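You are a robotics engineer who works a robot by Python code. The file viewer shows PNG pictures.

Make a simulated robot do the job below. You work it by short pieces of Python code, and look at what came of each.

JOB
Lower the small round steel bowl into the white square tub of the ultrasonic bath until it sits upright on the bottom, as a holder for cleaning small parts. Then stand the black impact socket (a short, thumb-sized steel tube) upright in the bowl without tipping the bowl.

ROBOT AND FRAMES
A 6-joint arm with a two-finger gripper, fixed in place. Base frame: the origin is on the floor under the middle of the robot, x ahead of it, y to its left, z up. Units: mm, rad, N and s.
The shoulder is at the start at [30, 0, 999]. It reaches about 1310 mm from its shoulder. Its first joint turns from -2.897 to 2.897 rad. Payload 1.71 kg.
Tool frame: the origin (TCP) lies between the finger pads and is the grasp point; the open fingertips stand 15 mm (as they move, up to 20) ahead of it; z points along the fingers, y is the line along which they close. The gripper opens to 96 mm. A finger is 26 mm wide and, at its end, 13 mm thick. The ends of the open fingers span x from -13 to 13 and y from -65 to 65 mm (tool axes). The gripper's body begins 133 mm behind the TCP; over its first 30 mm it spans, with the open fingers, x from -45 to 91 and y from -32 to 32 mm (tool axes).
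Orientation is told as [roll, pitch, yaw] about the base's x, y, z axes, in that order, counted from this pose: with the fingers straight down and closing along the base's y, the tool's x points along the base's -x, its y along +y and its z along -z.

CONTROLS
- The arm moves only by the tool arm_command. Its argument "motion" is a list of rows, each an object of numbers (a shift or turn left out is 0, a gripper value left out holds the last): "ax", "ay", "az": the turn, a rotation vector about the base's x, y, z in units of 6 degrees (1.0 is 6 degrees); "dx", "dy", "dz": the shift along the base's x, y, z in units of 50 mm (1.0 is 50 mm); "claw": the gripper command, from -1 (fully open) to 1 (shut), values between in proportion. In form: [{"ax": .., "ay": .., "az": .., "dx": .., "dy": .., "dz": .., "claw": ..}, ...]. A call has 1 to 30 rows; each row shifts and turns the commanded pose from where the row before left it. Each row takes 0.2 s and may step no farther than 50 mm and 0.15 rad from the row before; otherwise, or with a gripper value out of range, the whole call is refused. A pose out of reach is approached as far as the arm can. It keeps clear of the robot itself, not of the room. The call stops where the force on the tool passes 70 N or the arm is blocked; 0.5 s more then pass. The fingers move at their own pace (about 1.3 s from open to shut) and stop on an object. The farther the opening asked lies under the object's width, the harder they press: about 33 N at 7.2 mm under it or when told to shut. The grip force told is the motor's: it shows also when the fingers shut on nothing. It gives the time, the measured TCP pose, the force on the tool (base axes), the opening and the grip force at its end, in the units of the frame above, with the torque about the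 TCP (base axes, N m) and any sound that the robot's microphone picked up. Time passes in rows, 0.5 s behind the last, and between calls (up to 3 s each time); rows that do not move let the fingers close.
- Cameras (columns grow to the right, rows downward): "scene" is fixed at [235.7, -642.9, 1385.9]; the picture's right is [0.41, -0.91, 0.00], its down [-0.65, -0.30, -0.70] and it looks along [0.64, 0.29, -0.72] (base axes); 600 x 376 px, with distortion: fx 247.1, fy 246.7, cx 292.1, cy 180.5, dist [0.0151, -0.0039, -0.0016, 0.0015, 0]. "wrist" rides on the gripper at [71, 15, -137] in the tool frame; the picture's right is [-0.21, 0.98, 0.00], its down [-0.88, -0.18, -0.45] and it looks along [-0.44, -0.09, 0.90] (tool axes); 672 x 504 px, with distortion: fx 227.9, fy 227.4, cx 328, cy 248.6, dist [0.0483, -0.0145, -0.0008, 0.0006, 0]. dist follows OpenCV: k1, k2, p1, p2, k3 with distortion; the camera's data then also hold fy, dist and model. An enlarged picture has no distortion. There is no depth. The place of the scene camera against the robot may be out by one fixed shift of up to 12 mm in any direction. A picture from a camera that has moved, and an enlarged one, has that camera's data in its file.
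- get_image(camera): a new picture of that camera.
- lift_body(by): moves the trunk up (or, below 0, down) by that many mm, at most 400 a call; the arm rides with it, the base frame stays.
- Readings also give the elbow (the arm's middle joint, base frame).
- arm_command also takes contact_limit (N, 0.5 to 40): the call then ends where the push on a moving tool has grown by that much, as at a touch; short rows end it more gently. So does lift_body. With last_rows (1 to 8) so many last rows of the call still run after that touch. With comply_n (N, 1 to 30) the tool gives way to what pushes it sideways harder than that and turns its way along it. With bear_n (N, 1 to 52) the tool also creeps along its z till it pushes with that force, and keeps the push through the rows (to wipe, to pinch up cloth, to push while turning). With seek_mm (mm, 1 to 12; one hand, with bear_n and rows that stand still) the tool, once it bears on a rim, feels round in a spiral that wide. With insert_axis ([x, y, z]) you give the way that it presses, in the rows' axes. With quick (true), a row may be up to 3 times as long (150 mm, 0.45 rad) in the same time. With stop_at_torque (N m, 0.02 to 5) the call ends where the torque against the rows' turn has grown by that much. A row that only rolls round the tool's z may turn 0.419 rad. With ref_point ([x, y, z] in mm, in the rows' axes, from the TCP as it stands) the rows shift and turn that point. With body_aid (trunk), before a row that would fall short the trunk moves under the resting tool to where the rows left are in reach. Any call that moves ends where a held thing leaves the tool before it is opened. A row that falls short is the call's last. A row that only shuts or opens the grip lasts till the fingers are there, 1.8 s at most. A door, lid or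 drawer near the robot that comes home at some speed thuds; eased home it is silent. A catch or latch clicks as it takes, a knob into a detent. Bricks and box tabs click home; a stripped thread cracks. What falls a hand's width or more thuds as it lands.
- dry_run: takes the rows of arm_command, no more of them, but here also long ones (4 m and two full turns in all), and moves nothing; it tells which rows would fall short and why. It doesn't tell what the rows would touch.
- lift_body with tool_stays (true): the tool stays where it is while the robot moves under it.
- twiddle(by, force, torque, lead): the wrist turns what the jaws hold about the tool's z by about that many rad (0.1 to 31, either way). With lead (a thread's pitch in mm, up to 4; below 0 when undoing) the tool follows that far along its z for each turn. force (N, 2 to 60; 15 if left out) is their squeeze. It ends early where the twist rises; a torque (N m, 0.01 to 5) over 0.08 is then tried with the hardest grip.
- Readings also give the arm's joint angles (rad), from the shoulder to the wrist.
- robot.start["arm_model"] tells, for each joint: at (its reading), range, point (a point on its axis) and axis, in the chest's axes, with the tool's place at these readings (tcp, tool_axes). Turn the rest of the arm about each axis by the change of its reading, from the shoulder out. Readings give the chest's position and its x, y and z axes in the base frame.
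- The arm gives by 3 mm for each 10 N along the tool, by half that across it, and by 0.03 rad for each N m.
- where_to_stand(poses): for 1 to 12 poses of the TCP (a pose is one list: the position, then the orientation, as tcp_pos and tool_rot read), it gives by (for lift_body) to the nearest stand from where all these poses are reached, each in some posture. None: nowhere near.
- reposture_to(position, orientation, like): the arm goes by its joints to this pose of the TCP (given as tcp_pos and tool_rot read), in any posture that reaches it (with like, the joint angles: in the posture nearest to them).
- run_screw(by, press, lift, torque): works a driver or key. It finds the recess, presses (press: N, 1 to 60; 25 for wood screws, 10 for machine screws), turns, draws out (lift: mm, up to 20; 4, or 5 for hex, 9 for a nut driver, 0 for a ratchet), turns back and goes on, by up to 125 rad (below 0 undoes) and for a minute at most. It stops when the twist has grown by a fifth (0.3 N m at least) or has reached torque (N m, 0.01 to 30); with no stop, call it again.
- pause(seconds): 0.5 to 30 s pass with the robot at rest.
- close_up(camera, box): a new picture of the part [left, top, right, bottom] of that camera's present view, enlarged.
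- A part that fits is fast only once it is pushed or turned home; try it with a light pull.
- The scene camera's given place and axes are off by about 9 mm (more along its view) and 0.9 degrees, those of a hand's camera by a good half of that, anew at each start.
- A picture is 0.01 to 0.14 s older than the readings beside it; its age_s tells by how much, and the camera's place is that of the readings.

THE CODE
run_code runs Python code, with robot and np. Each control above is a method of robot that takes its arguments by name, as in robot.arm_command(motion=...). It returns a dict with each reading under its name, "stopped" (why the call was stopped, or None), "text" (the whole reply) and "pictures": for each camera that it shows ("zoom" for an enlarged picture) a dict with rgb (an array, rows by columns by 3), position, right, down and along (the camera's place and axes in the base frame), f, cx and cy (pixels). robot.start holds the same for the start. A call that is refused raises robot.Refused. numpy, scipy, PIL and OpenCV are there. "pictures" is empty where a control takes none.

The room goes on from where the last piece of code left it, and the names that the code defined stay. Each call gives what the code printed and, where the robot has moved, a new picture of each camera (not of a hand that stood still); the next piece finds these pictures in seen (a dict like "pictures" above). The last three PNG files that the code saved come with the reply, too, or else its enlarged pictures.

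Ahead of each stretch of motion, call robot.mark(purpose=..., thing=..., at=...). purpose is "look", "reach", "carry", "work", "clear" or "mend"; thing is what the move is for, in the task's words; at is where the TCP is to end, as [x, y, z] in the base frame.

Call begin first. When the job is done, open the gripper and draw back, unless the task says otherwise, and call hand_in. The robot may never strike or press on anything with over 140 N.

Request:
begin()

```text
The code runs in /workdir/runs/start0.
clock: 0.0
tcp_pos: [519.0, 76.7, 1038.7]
tool_rot: [0.001, 0.001, 0.001]
force: [0.0, -0.4, -1.5]
ft_torque: [0.03, -0.01, 0.0]
grip_width: 95.9
grasp_force: 0.0
joint angles: [-0.162, -0.084, 0.0, 2.014, -0.002, 1.557, 0.162]
elbow: [-12.2, -6.1, 1494.6]
trunk travel left (down, up): [-166.0, 224.0]
chest position: [14.9, 0.4, 998.6]
chest axes: [[0.9999, -0.0002, -0.0156], [0.0002, 1.0, 0.0], [0.0156, 0.0, 0.9999]]
at 0 s; pictures: scene, wrist
```

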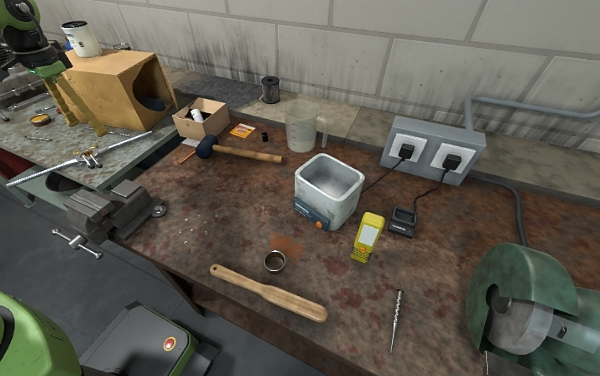

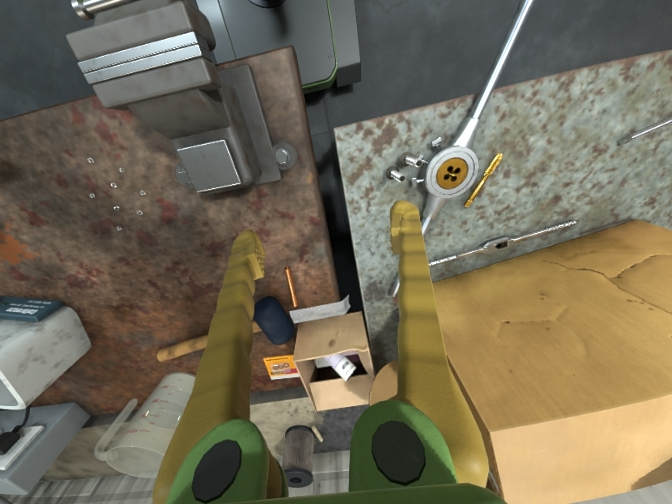

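```python
import numpy as np, cv2, json
from PIL import Image
print(robot.start.keys())
print(robot.start['text'])
print(robot.start['arm_model'])
for k,p in robot.start['pictures'].items():
    print(k,{a:b for a,b in p.items() if a!='rgb'})
z1=robot.close_up(camera='scene',box=[245,235,305,285])
z2=robot.close_up(camera='scene',box=[280,140,380,240])
z3=robot.close_up(camera='scene',box=[225,105,305,165])
for z in (z1,z2,z3):
    p=z['pictures']['zoom']; print(p['rgb'].shape,{a:b for a,b in p.items() if a!='rgb'})
```

```text
dict_keys(['stopped', 'text', 'clock', 'tcp_pos', 'tool_rot', 'force', 'ft_torque', 'grip_width', 'grasp_force', 'joint angles', 'elbow', 'trunk travel left (down, up)', 'chest position', 'chest axes', 'pictures', 'arm_model'])
clock: 0.0
tcp_pos: [519.0, 76.7, 1038.7]
tool_rot: [0.001, 0.001, 0.001]
force: [0.0, -0.4, -1.5]
ft_torque: [0.03, -0.01, 0.0]
grip_width: 95.9
grasp_force: 0.0
joint angles: [-0.162, -0.084, 0.0, 2.014, -0.002, 1.557, 0.162]
elbow: [-12.2, -6.1, 1494.6]
trunk travel left (down, up): [-166.0, 224.0]
chest position: [14.9, 0.4, 998.6]
chest axes: [[0.9999, -0.0002, -0.0156], [0.0002, 1.0, 0.0], [0.0156, 0.0, 0.9999]]
{'at': [-0.16214, -0.08378, 0.0, 2.01411, -0.00209, 1.55648, 0.16232], 'range': [[-2.86234, 2.86234], [-0.90757, 1.46608], [0.0, 0.0], [0.48869, 2.9147], [-2.86234, 2.86234], [-2.00713, 2.00713], [-3.00197, 3.00197]], 'point': [[17.2, 0.0, -177.3], [14.4, 0.0, 0.6], [-0.3, -2.1, 149.7], [-34.5, -6.8, 497.4], [379.3, 60.4, 306.1], [478.0, 76.6, 307.7], [479.9, 76.6, 242.7]], 'axis': [[0.0156, 0.0, -0.9999], [0.0, 0.0, 0.0], [0.0, 0.0, 0.0], [0.0, 0.0, 0.0], [0.9868, 0.1614, 0.0154], [-0.1614, 0.9869, -0.0046], [0.0301, 0.0002, -0.9996]], 'slides': [False, False, False, False, False, False, False], 'tcp': [485.6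, 76.6, 55.8], 'tool_axes': [[-0.9996, 0.0002, -0.0301], [0.0002, 1.0, 0.0003], [0.0301, 0.0002, -0.9996]]}
scene {'position': array([ 235.7, -642.9, 1385.9]), 'right': array([ 0.4143, -0.9101,  0.    ]), 'down': array([-0.6511, -0.2964, -0.6987]), 'along': array([ 0.6359,  0.2895, -0.7154]), 'f': 247.1, 'cx': 292.1, 'cy': 180.5, 'fy': 246.7, 'dist': array([ 0.0151, -0.0039, -0.0016,  0.0015,  0.    ]), 'model': 'radial', 'age_s': 0.082}
wrist {'position': array([ 447.2,   91.8, 1175.6]), 'right': array([ 2.075e-01,  9.783e-01, -1.000e-04]), 'down': array([ 0.877, -0.186,  0.443]), 'along': array([ 0.4334, -0.092 , -0.8965]), 'f': 227.9, 'cx': 328.0, 'cy': 248.6, 'fy': 227.4, 'dist': array([ 0.0483, -0.0145, -0.0008,  0.0006,  0.    ]), 'model': 'radial', 'age_s': 0.052}
(377, 600, 3) {'position': array([ 235.7, -642.9, 1385.9]), 'right': array([ 0.4143, -0.9101,  0.    ]), 'down': array([-0.6511, -0.2964, -0.6987]), 'along': array([ 0.6359,  0.2895, -0.7154]), 'f': 1862.6, 'cx': 429.0, 'cy': -411.8, 'age_s': 0.082}
(377, 600, 3) {'position': array([ 235.7, -642.9, 1385.9]), 'right': array([ 0.4143, -0.9101,  0.    ]), 'down': array([-0.6511, -0.2964, -0.6987]), 'along': array([ 0.6359,  0.2895, -0.7154]), 'f': 929.8, 'cx': 157.9, 'cy': 152.2, 'age_s': 0.082}
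(377, 600, 3) {'position': array([ 235.7, -642.9, 1385.9]), 'right': array([ 0.4143, -0.9101,  0.    ]), 'down': array([-0.6511, -0.2964, -0.6987]), 'along': array([ 0.6359,  0.2895, -0.7154]), 'f': 1552.6, 'cx': 470.2, 'cy': 473.7, 'age_s': 0.082}
at 0 s; pictures: 002_zoom.png, 003_zoom.png, 004_zoom.png
```

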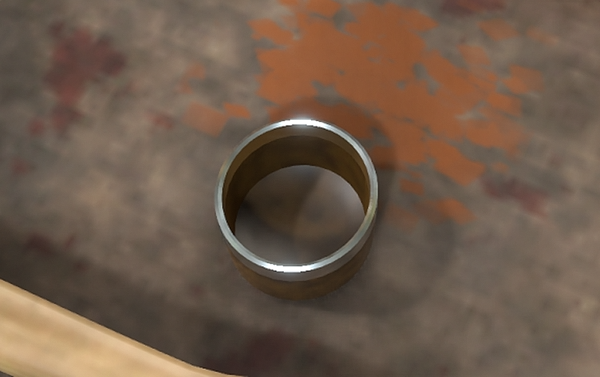

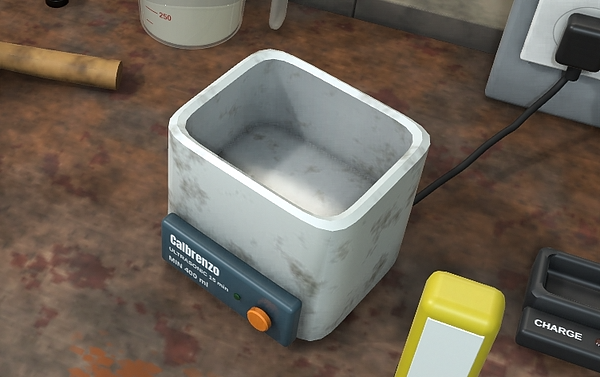

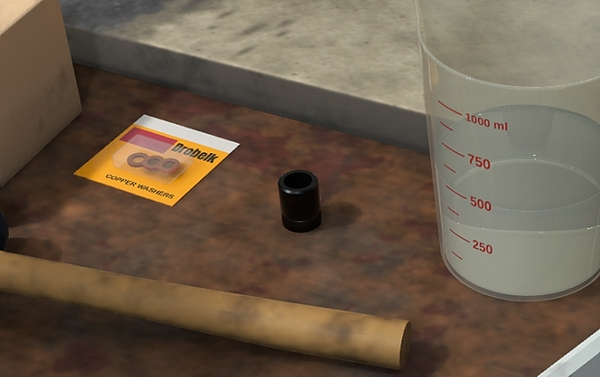

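```python
def ray(p,u,v):
    if 'dist' in p and p.get('dist') is not None:
        K=np.array([[p['f'],0,p['cx']],[0,p.get('fy',p['f']),p['cy']],[0,0,1]])
        x,y=cv2.undistortPointsIter(np.array([[[u,v]]],float),K,np.array(p['dist']),None,None,(3,100,1e-9))[0,0]
    else:
        x=(u-p['cx'])/p['f'];y=(v-p['cy'])/p['f']
    d=x*np.array(p['right'])+y*np.array(p['down'])+np.array(p['along'])
    return np.array(p['position'],float),d/np.linalg.norm(d)
def onz(p,u,v,z):
    o,d=ray(p,u,v); return o+d*(z-o[2])/d[2]
def proj(p,P):
    P=np.atleast_2d(P)-np.array(p['position'])
    X=np.stack([P@p['right'],P@p['down'],P@p['along']],1)
    K=np.array([[p['f'],0,p['cx']],[0,p.get('fy',p['f']),p['cy']],[0,0,1]])
    return cv2.projectPoints(X,np.zeros(3),np.zeros(3),K,np.array(p.get('dist',np.zeros(5)),float))[0][:,0]
def tri(*obs):
    A=np.zeros((3,3));b=np.zeros(3);rs=[]
    for p,u,v in obs:
        o,d=ray(p,u,v);M=np.eye(3)-np.outer(d,d);A+=M;b+=M@o;rs.append((o,M))
    X=np.linalg.solve(A,b)
    return X.round(1),[round(float(np.linalg.norm(M@(X-o))),1) for o,M in rs]
def zoom(cam,box):
    return robot.close_up(camera=cam,box=box)['pictures']['zoom']
np.set_printoptions(suppress=True,precision=2)
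S0=robot.start['pictures']['scene'];W0=robot.start['pictures']['wrist']
zb,zt,zs=[z['pictures']['zoom'] for z in (z1,z2,z3)]
a=zoom('scene',[145,190,245,255]); b=zoom('wrist',[60,130,200,240]); c=zoom('wrist',[0,280,170,420])
```

```text
at 0 s; pictures: 005_zoom.png, 006_zoom.png, 007_zoom.png
```

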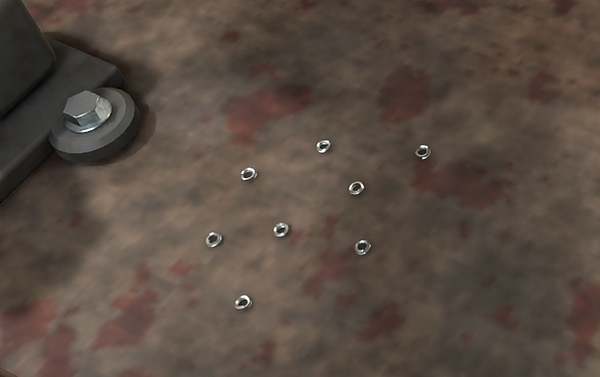

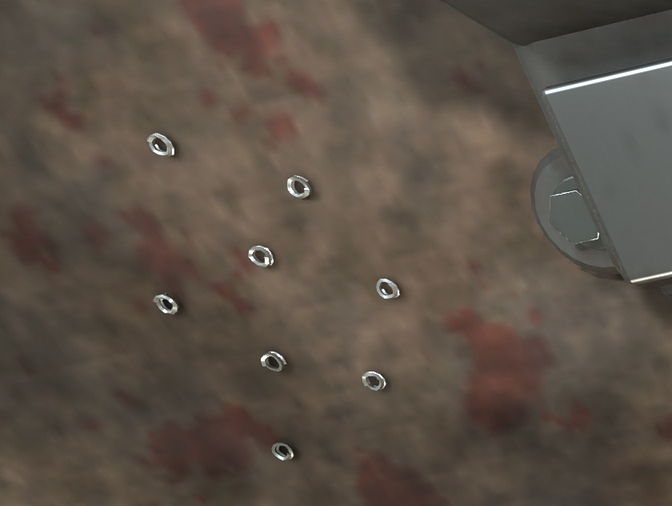

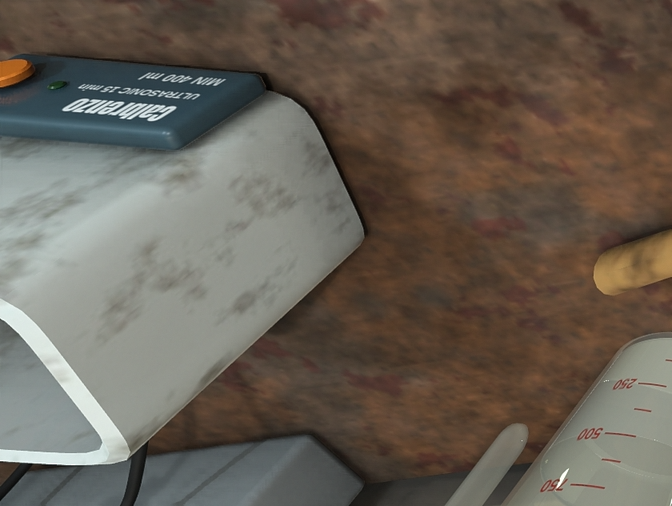

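```python
d=zoom('scene',[165,105,295,180]); e=zoom('wrist',[150,255,370,410])
Image.fromarray(S0['rgb']).resize((1500,940),Image.LANCZOS).save('s0.png')
Image.fromarray(d['rgb']).resize((1200,754),Image.LANCZOS).save('d.png')
Image.fromarray(e['rgb']).resize((1344,1008),Image.LANCZOS).save('e.png')
```

```text
at 0 s; pictures: s0.png, d.png, e.png
```

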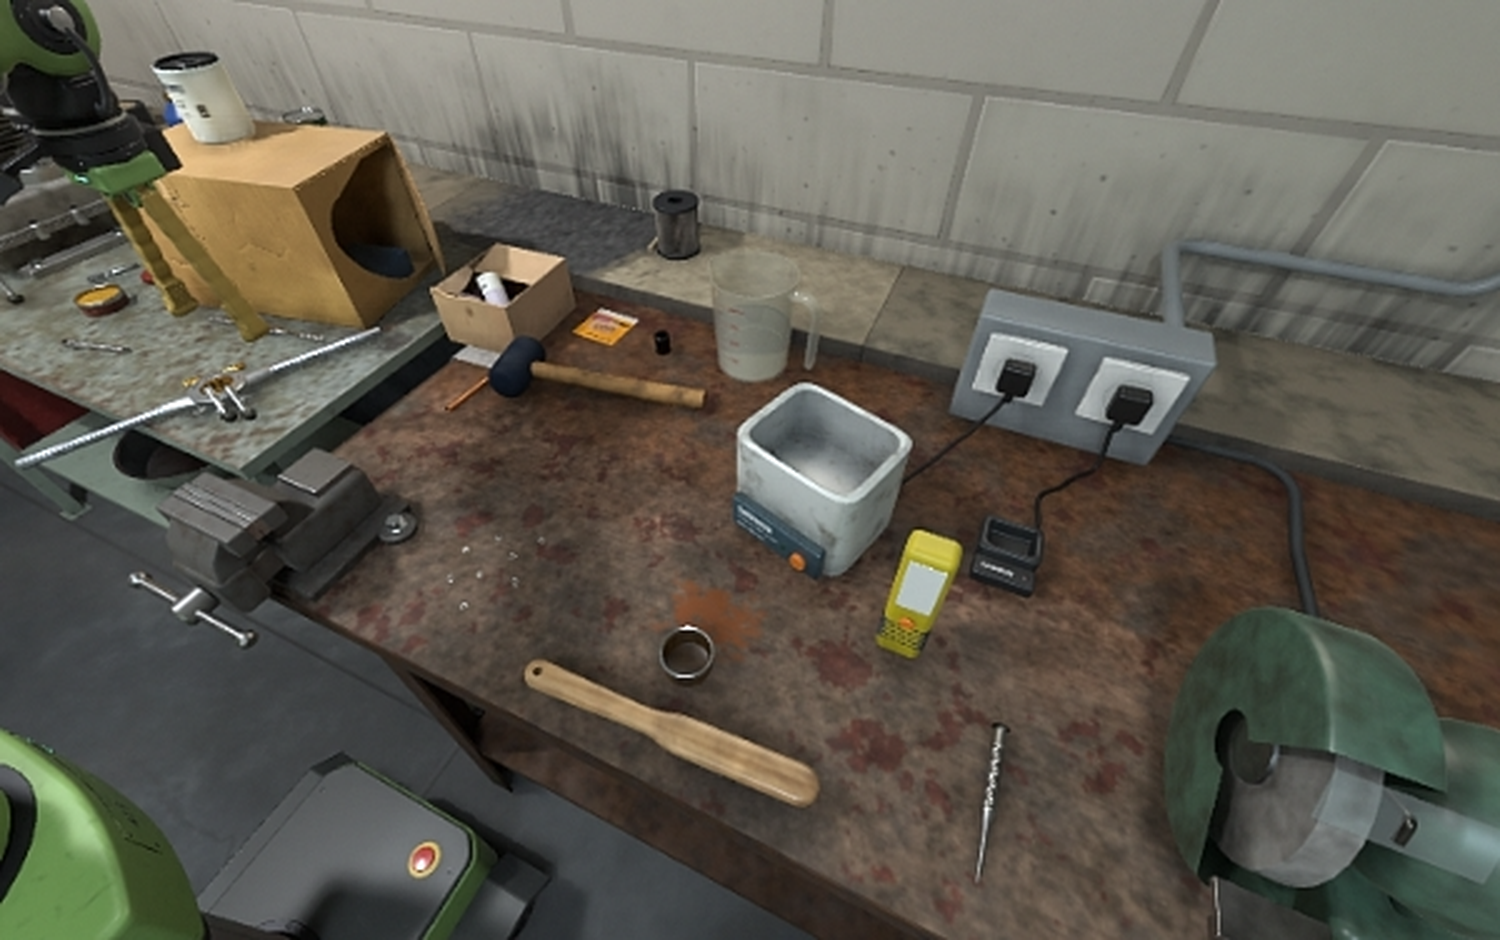

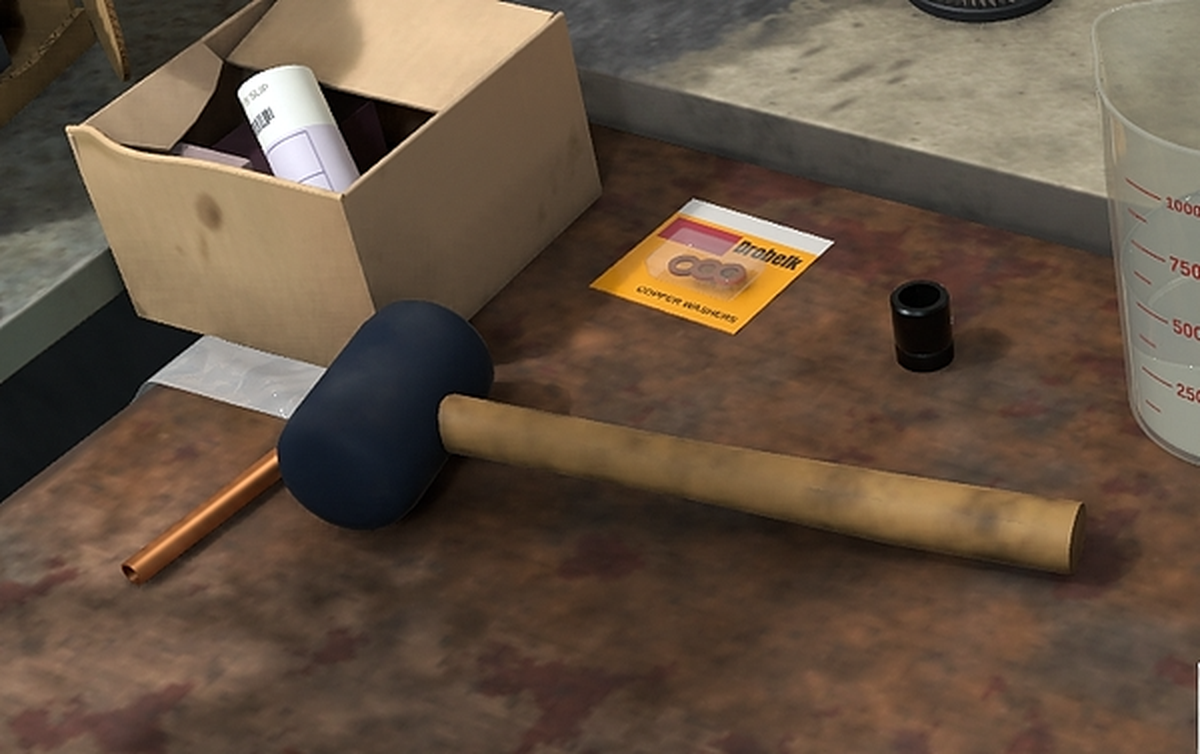

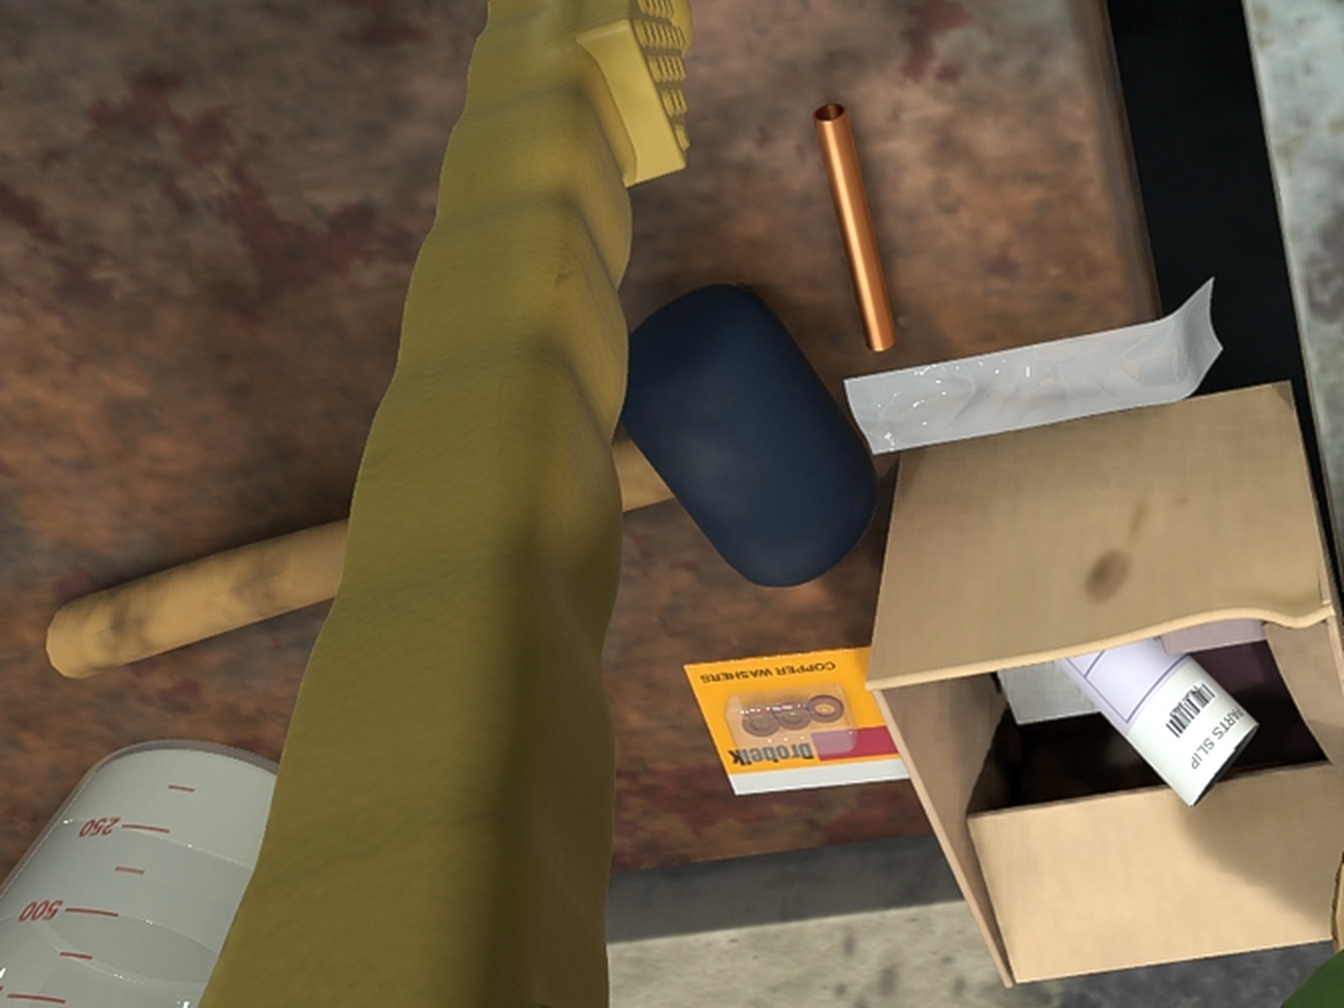

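```python
pairs=[((a,243,302),(b,161,145)),((a,214,240),(b,299,187)),((a,281,230),(b,261,256)),((a,248,174),(b,388,288)),((a,362,247),(b,166,304)),((a,357,188),(b,273,361)),((a,323,146),(b,374,380)),((a,423,152),(b,283,451))]
print(e['rgb'].shape)
sy=e['rgb'].shape[0]/1008
for (u,v),(u2,v2) in [((735,334),(685,664)),((834,242),(736,795)),((130,573),(830,112)),((343,196),(868,686))]:
    pairs.append(((d,u/2,v/2),(e,u2/2,v2*sy)))
pairs.append(((zt,237,296),(c,57,85)))
for pr in pairs: print(tri(*pr))
```

```text
(506, 672, 3)
(array([ 418. , -251.9,  815.6]), [6.1, 6.1])
(array([ 438.3, -217. ,  814.8]), [5.8, 5.8])
(array([ 455.4, -242.2,  815.2]), [5.7, 5.7])
(array([ 473.8, -206.7,  815.2]), [5.7, 5.7])
(array([ 463.1, -283. ,  815.9]), [5.8, 5.8])
(array([ 488.6, -260. ,  815.4]), [5.9, 5.9])
(array([ 501.9, -229.3,  815.4]), [5.6, 5.6])
(array([ 519. , -276.4,  815.6]), [5.5, 5.5])
(array([ 872. , -150.6,  813.6]), [4.2, 4.2])
(array([ 947.1, -154.9,  814.8]), [3.9, 3.9])
(array([648.4, -27.3, 816.8]), [4.0, 4.0])
(array([788. , -43.1, 902. ]), [3.1, 3.1])
(array([ 603.3, -533.6,  843.9]), [6.5, 6.5])
at 0 s; pictures: none, as the robot has not moved
```

```python
ZB=813
for h in (25,30,35,40):
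    P=[onz(zb,u,v,ZB+h) for u,v in [(215,200),(379,195),(299,119),(293,281)]]
    print(h,np.array(P).round(1).tolist(),np.linalg.norm(P[0]-P[1]),np.linalg.norm(P[2]-P[3]))
print('bowl bottom front',onz(zb,295,300,ZB))
print('socket base front',onz(zs,302,232,ZB), onz(zs,282,220,ZB),onz(zs,322,220,ZB))
for h in (30,35,40,45): print(h,onz(zs,298,180,ZB+h),np.linalg.norm(onz(zs,278,183,ZB+h)-onz(zs,319,180,ZB+h)))
print('tub bottom corner',onz(zt,312,341,ZB))
for h in (100,110,120,130):
    print(h,[onz(zt,u,v,ZB+h).round(0).tolist() for u,v in [(335,229),(170,124),(268,50),(430,138)]])
f1=zoom('scene',[20,60,130,145]); f2=zoom('wrist',[215,180,445,300]); f3=zoom('scene',[285,148,372,205])
for n,p in (('f1',f1),('f2',f2),('f3',f3)):
    Image.fromarray(p['rgb']).resize((p['rgb'].shape[1]*2,p['rgb'].shape[0]*2),Image.LANCZOS).save(n+'.png')
```

```text
25 [[452.8, -470.9, 838.0], [475.5, -516.6, 838.0], [488.2, -482.0, 838.0], [439.9, -504.9, 838.0]] 51.049055549341176 53.43318205525282
30 [[450.8, -472.4, 843.0], [473.3, -517.8, 843.0], [485.9, -483.5, 843.0], [438.0, -506.1, 843.0]] 50.58319448391558 52.94556404051239
35 [[448.9, -474.0, 848.0], [471.1, -518.9, 848.0], [483.6, -484.9, 848.0], [436.2, -507.4, 848.0]] 50.117333418489935 52.45794602577198
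40 [[446.9, -475.6, 853.0], [468.9, -520.1, 853.0], [481.3, -486.4, 853.0], [434.3, -508.6, 853.0]] 49.65147235306436 51.97032801103152
bowl bottom front [ 444.05 -501.95  813.  ]
socket base front [ 889.58 -232.81  813.  ] [ 895.16 -215.77  813.  ] [ 905.33 -238.11  813.  ]
30 [ 899.51 -227.27  843.  ] 24.508116735426935
35 [ 893.39 -231.09  848.  ] 24.282401900877165
40 [ 887.28 -234.92  853.  ] 24.05668706632723
45 [ 881.16 -238.75  858.  ] 23.830972231777338
tub bottom corner [ 618.19 -590.45  813.  ]
100 [[640.0, -587.0, 913.0], [686.0, -448.0, 913.0], [796.0, -484.0, 913.0], [750.0, -624.0, 913.0]]
110 [[631.0, -588.0, 923.0], [676.0, -452.0, 923.0], [784.0, -488.0, 923.0], [740.0, -625.0, 923.0]]
120 [[623.0, -589.0, 933.0], [667.0, -456.0, 933.0], [772.0, -491.0, 933.0], [729.0, -625.0, 933.0]]
130 [[614.0, -590.0, 943.0], [657.0, -460.0, 943.0], [760.0, -494.0, 943.0], [718.0, -625.0, 943.0]]
at 0 s; pictures: f1.png, f2.png, f3.png
```

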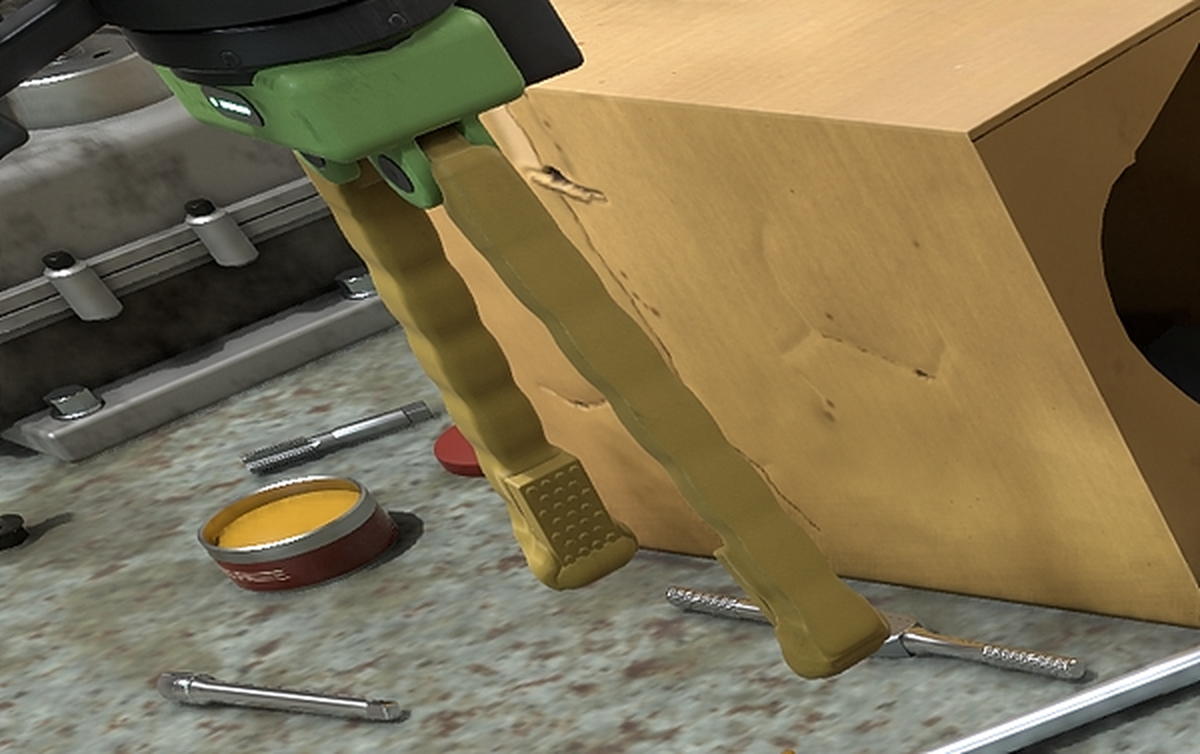

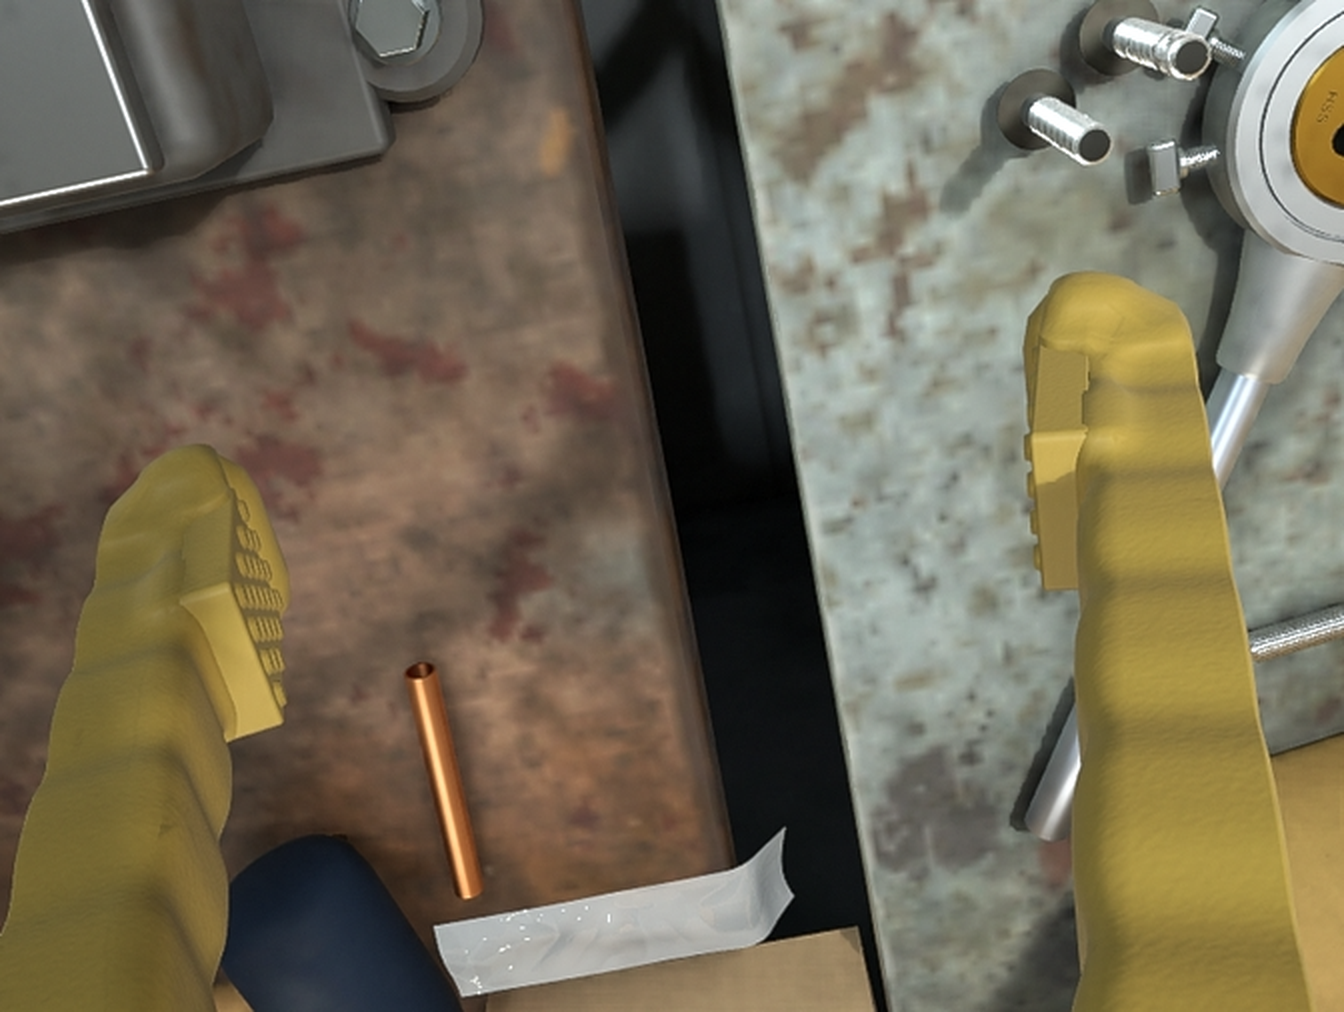

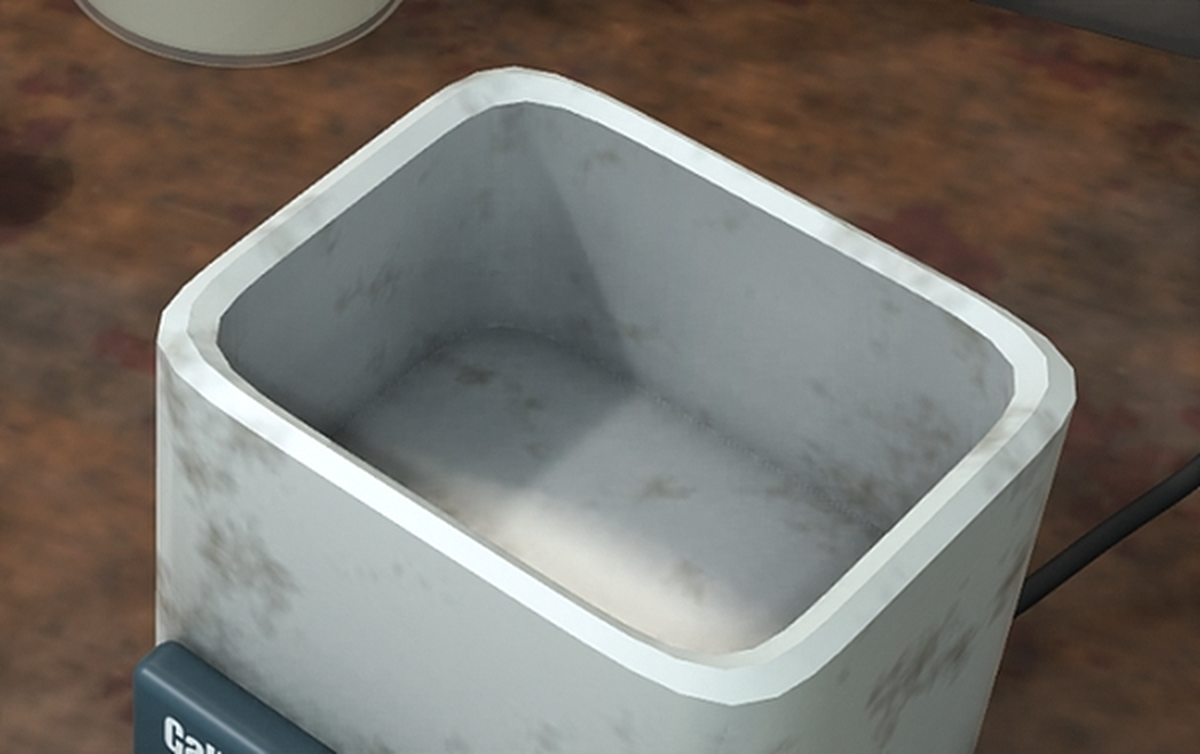

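```python
from scipy.spatial.transform import Rotation as Rot
from scipy.interpolate import CubicSpline, PchipInterpolator
R0=np.diag([-1.,1,-1])
cur=robot.start
def Rtool(r): return Rot.from_euler('xyz',r['tool_rot']).as_matrix()@R0
def claw(w): return float(np.clip(1-2*w/96,-1,1))
def plan(pts,rpy=None,w=None,step=35,nmin=3,w0=None):
    P=np.vstack([cur['tcp_pos']]+[np.array(p,float) for p in pts])
    s=np.r_[0,np.cumsum(np.linalg.norm(np.diff(P,axis=0),axis=1)+1e-6)]
    sp=PchipInterpolator(s,P)
    rv=np.zeros(3) if rpy is None else (Rot.from_euler('xyz',rpy)*Rot.from_euler('xyz',cur['tool_rot']).inv()).as_rotvec()
    n=int(max(nmin,np.ceil(s[-1]/step)+2,np.ceil(np.linalg.norm(rv)/0.1)+2))
    v=np.minimum(1,np.minimum(np.arange(1,n+1),np.arange(n,0,-1))/3.0); t=np.r_[0,np.cumsum(v)]/v.sum()
    Q=sp(t*s[-1]); rows=[]
    if w0 is None: w0=cur['grip_width']
    for i in range(n):
        dd=(Q[i+1]-Q[i])/50; aa=rv*(t[i+1]-t[i])/np.radians(6)
        r=dict(dx=dd[0],dy=dd[1],dz=dd[2],ax=aa[0],ay=aa[1],az=aa[2]); r={k:float(x) for k,x in r.items()}
        if w is not None: r['claw']=claw(w)
        rows.append(r)
    return rows
def run(rows,**kw):
    global cur
    cur=robot.arm_command(motion=rows,**kw); print(cur['text']); return cur
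views=[(robot.start,W0,[b,c,e,f2])]
def snap(boxes=()):
    r=robot.get_image(camera='wrist'); p=r['pictures']['wrist']
    zz=[zoom('wrist',bx) for bx in boxes]
    views.append((cur,p,zz)); return p,zz
def zat(P,half,cam='wrist',p=None):
    if p is None: p=robot.get_image(camera=cam)['pictures'][cam]
    u,v=proj(p,np.array(P,float))[0]; H,W=p['rgb'].shape[:2]
    hv=half*H/W
    u=np.clip(u,half,W-half);v=np.clip(v,hv,H-hv)
    return zoom(cam,[int(u-half),int(v-hv),int(u+half),int(v+hv)])
def save(p,n,k=2):
    im=p['rgb'] if isinstance(p,dict) else p
    Image.fromarray(im).resize((im.shape[1]*k,im.shape[0]*k),Image.LANCZOS).save(n+'.png')
YAW=np.radians(-18.3)
print(robot.where_to_stand(poses=[[462,-496,840,0,0,YAW],[698,-540,890,0,0,YAW],[698,-540,1010,0,0,YAW],[897,-229,850,0,0,0],[897,-229,1020,0,0,0]])['text'])
rows=plan([[492,-215,1015]],[0,0,YAW*0.5])
print(robot.dry_run(motion=rows)['text'])
robot.mark(purpose='reach',thing='small round steel bowl',at=[462,-496,840])
run(rows)
W1,_=snap()
```

```text
by: 200.0
every row is in reach
clock: 3.4
tcp_pos: [489.6, -215.5, 1015.9]
tool_rot: [0.0, -0.003, -0.16]
force: [0.5, 1.0, -0.8]
ft_torque: [0.0, -0.03, 0.0]
grip_width: 95.9
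grasp_force: 0.1
joint angles: [0.454, -0.03, 0.0, 2.075, 0.007, 1.553, -0.293]
elbow: [14.6, 7.7, 1497.0]
joints allow a turn about the tool's z of: [3.142, -2.618]
trunk travel left (down, up): [-166.0, 224.0]
chest position: [14.8, 0.4, 998.6]
chest axes: [[0.9999, -0.0001, -0.0154], [0.0001, 1.0, -0.0001], [0.0154, 0.0001, 0.9999]]
at 3 s; pictures: scene, wrist
```

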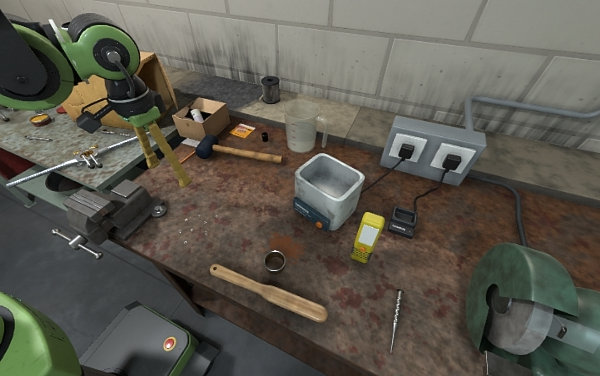

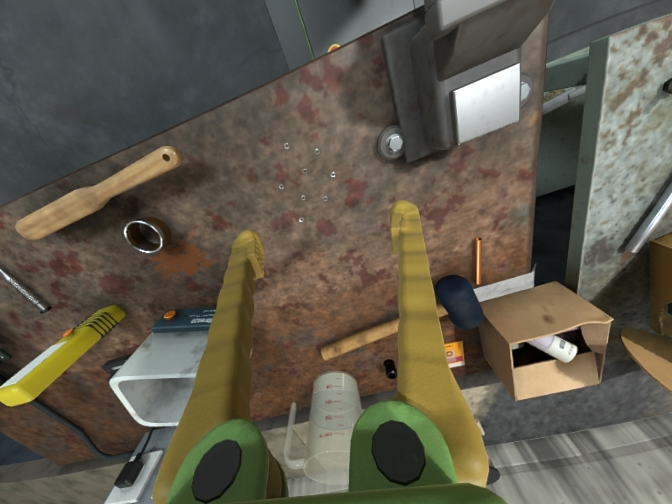

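```python
for ps in [[462,-496,840,0,0,YAW],[698,-540,890,0,0,YAW],[698,-540,980,0,0,YAW],[698,-540,1010,0,0,YAW],[897,-229,850,0,0,0],[897,-229,900,0,0,0],[897,-229,1020,0,0,0],[780,-300,980,0,0,0]]:
    print(ps,robot.where_to_stand(poses=[ps])['text'])
w1s=zoom('wrist',[360,345,420,390]); w1b=zoom('wrist',[105,205,195,272]); w1n=zoom('wrist',[250,130,375,230]); w1t=zoom('wrist',[90,300,250,435])
views[-1][2].extend([w1s,w1b,w1n,w1t])
s1f=zoom('scene',[115,105,225,195]); r1=cur
save(w1s,'a');save(w1b,'b');save(s1f,'c')
```

```text
[462, -496, 840, 0, 0, np.float64(-0.3193952531149623)] by: 0.0
[698, -540, 890, 0, 0, np.float64(-0.3193952531149623)] by: 100.0
[698, -540, 980, 0, 0, np.float64(-0.3193952531149623)] by: 200.0
[698, -540, 1010, 0, 0, np.float64(-0.3193952531149623)] by: 200.0
[897, -229, 850, 0, 0, 0] by: 0.0
[897, -229, 900, 0, 0, 0] by: 100.0
[897, -229, 1020, 0, 0, 0] by: 200.0
[780, -300, 980, 0, 0, 0] by: 0.0
at 3 s; pictures: scene, wrist, a.png, b.png, c.png
```

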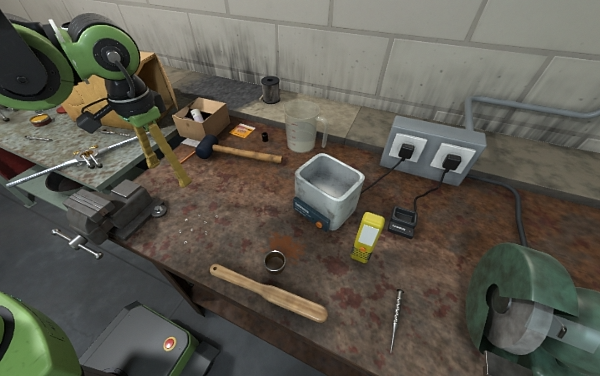

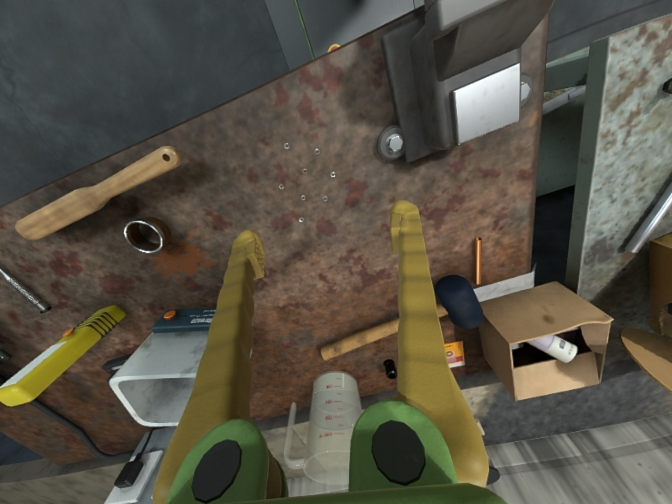

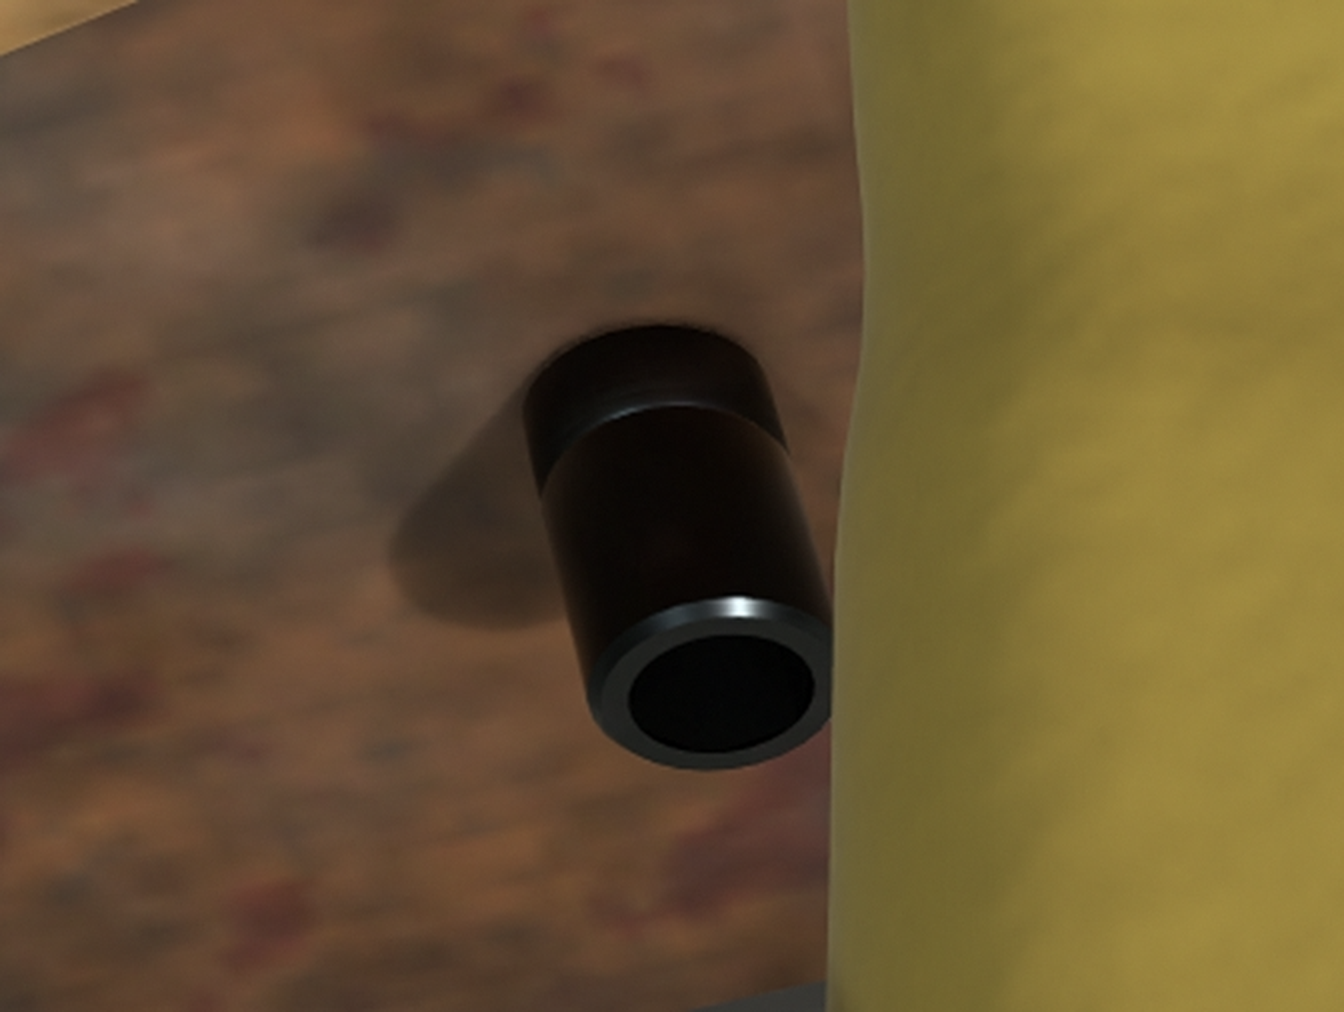

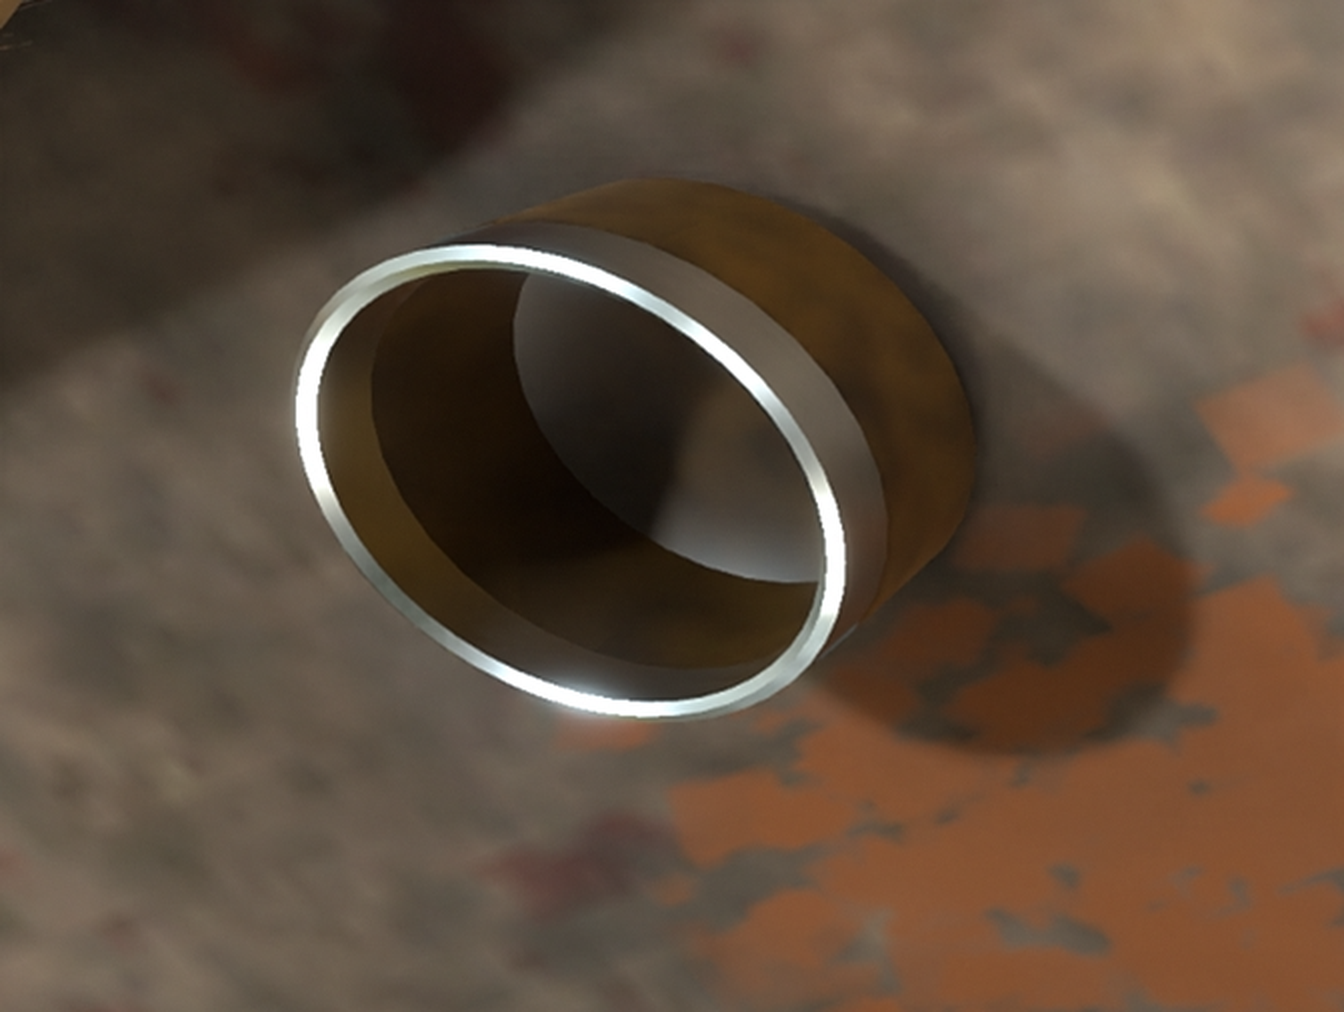

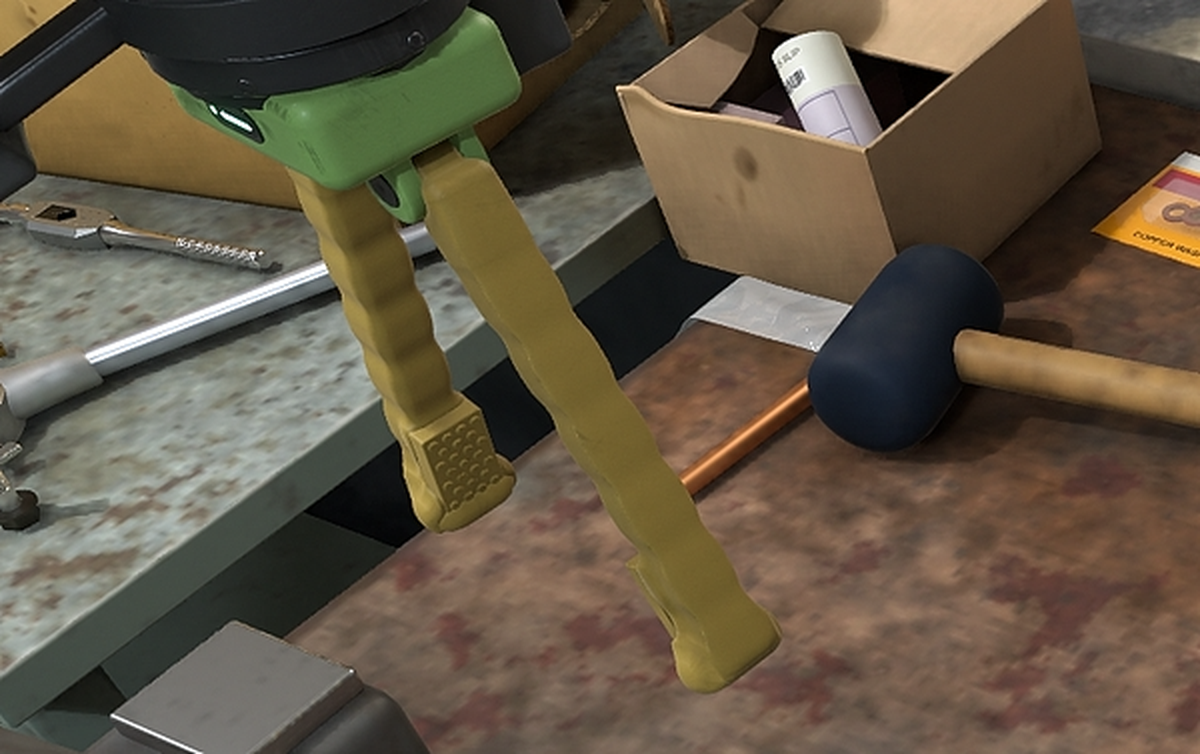

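```python
print(tri((zb,297,199),(w1b,570/2,481/2)), tri((zs,298,180),(w1s,721/2,693/2)))
robot.mark(purpose='reach',thing='small round steel bowl',at=[458,-496,840])
cur=robot.lift_body(by=200,tool_stays=True); print(cur['text'])
rows=plan([[468,-410,975],[458,-496,915]],[0,0,YAW],w=76)
dr=robot.dry_run(motion=rows)['text'];print(dr)
if 'every row' in dr:
    run(rows); W2,_=snap()
```

```text
(array([ 457.8, -493.4,  839. ]), [5.3, 5.3]) (array([ 899.3, -227. ,  840.1]), [2.4, 2.4])
clock: 6.8
tcp_pos: [490.2, -214.8, 1014.8]
tool_rot: [0.0, -0.003, -0.16]
force: [0.4, 0.3, -0.5]
ft_torque: [-0.03, -0.05, 0.0]
grip_width: 95.9
grasp_force: 0.1
joint angles: [0.454, 0.316, 0.0, 2.609, 0.007, 1.553, -0.293]
elbow: [166.5, -67.7, 1669.6]
trunk travel left (down, up): [-366.0, 24.0]
chest position: [17.7, -0.7, 1196.7]
chest axes: [[0.9999, -0.0001, -0.0155], [0.0001, 1.0, 0.0], [0.0155, 0.0, 0.9999]]
every row is in reach
clock: 9.5
tcp_pos: [455.9, -495.6, 915.0]
tool_rot: [0.0, -0.003, -0.314]
force: [0.0, 0.0, -0.2]
ft_torque: [-0.03, 0.0, -0.01]
grip_width: 76.0
grasp_force: 0.2
joint angles: [0.883, 0.698, 0.0, 2.642, 0.012, 1.56, -0.569]
elbow: [233.9, -248.0, 1579.3]
joints allow a turn about the tool's z of: [3.491, -2.443]
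trunk travel left (down, up): [-366.0, 24.0]
chest position: [17.9, -0.7, 1196.7]
chest axes: [[0.9999, 0.0, -0.0157], [0.0, 1.0, 0.0], [0.0157, 0.0, 0.9999]]
at 10 s; pictures: scene, wrist
```

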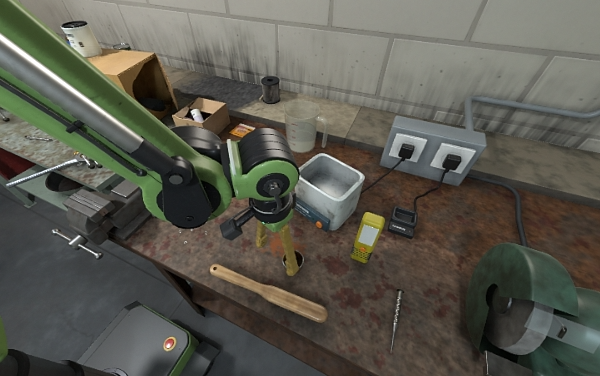

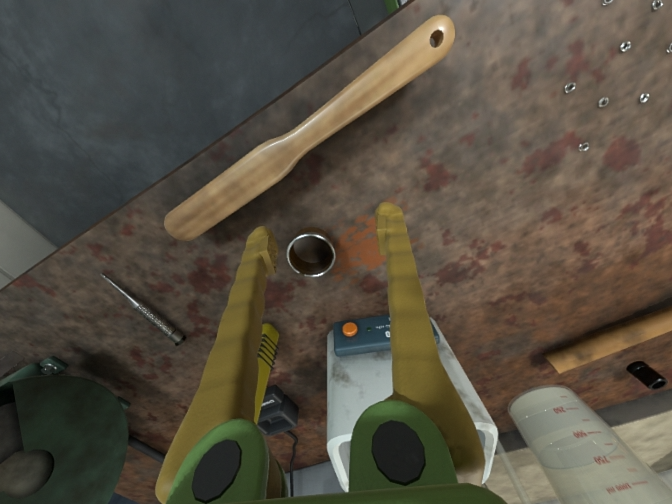

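```python
r2=cur
w2b=zoom('wrist',[270,222,354,287]); w2n=zoom('wrist',[550,25,665,160]); w2s=zoom('wrist',[612,352,672,398]); w2f=zoom('wrist',[230,185,425,300]); w2t=zoom('wrist',[320,305,420,375])
s2f=zoom('scene',[225,205,330,285])
views[-1][2].extend([w2b,w2n,w2s,w2f,w2t])
save(w2b,'a');save(w2s,'b');save(w2f,'c')
```

```text
at 10 s; pictures: a.png, b.png, c.png
```

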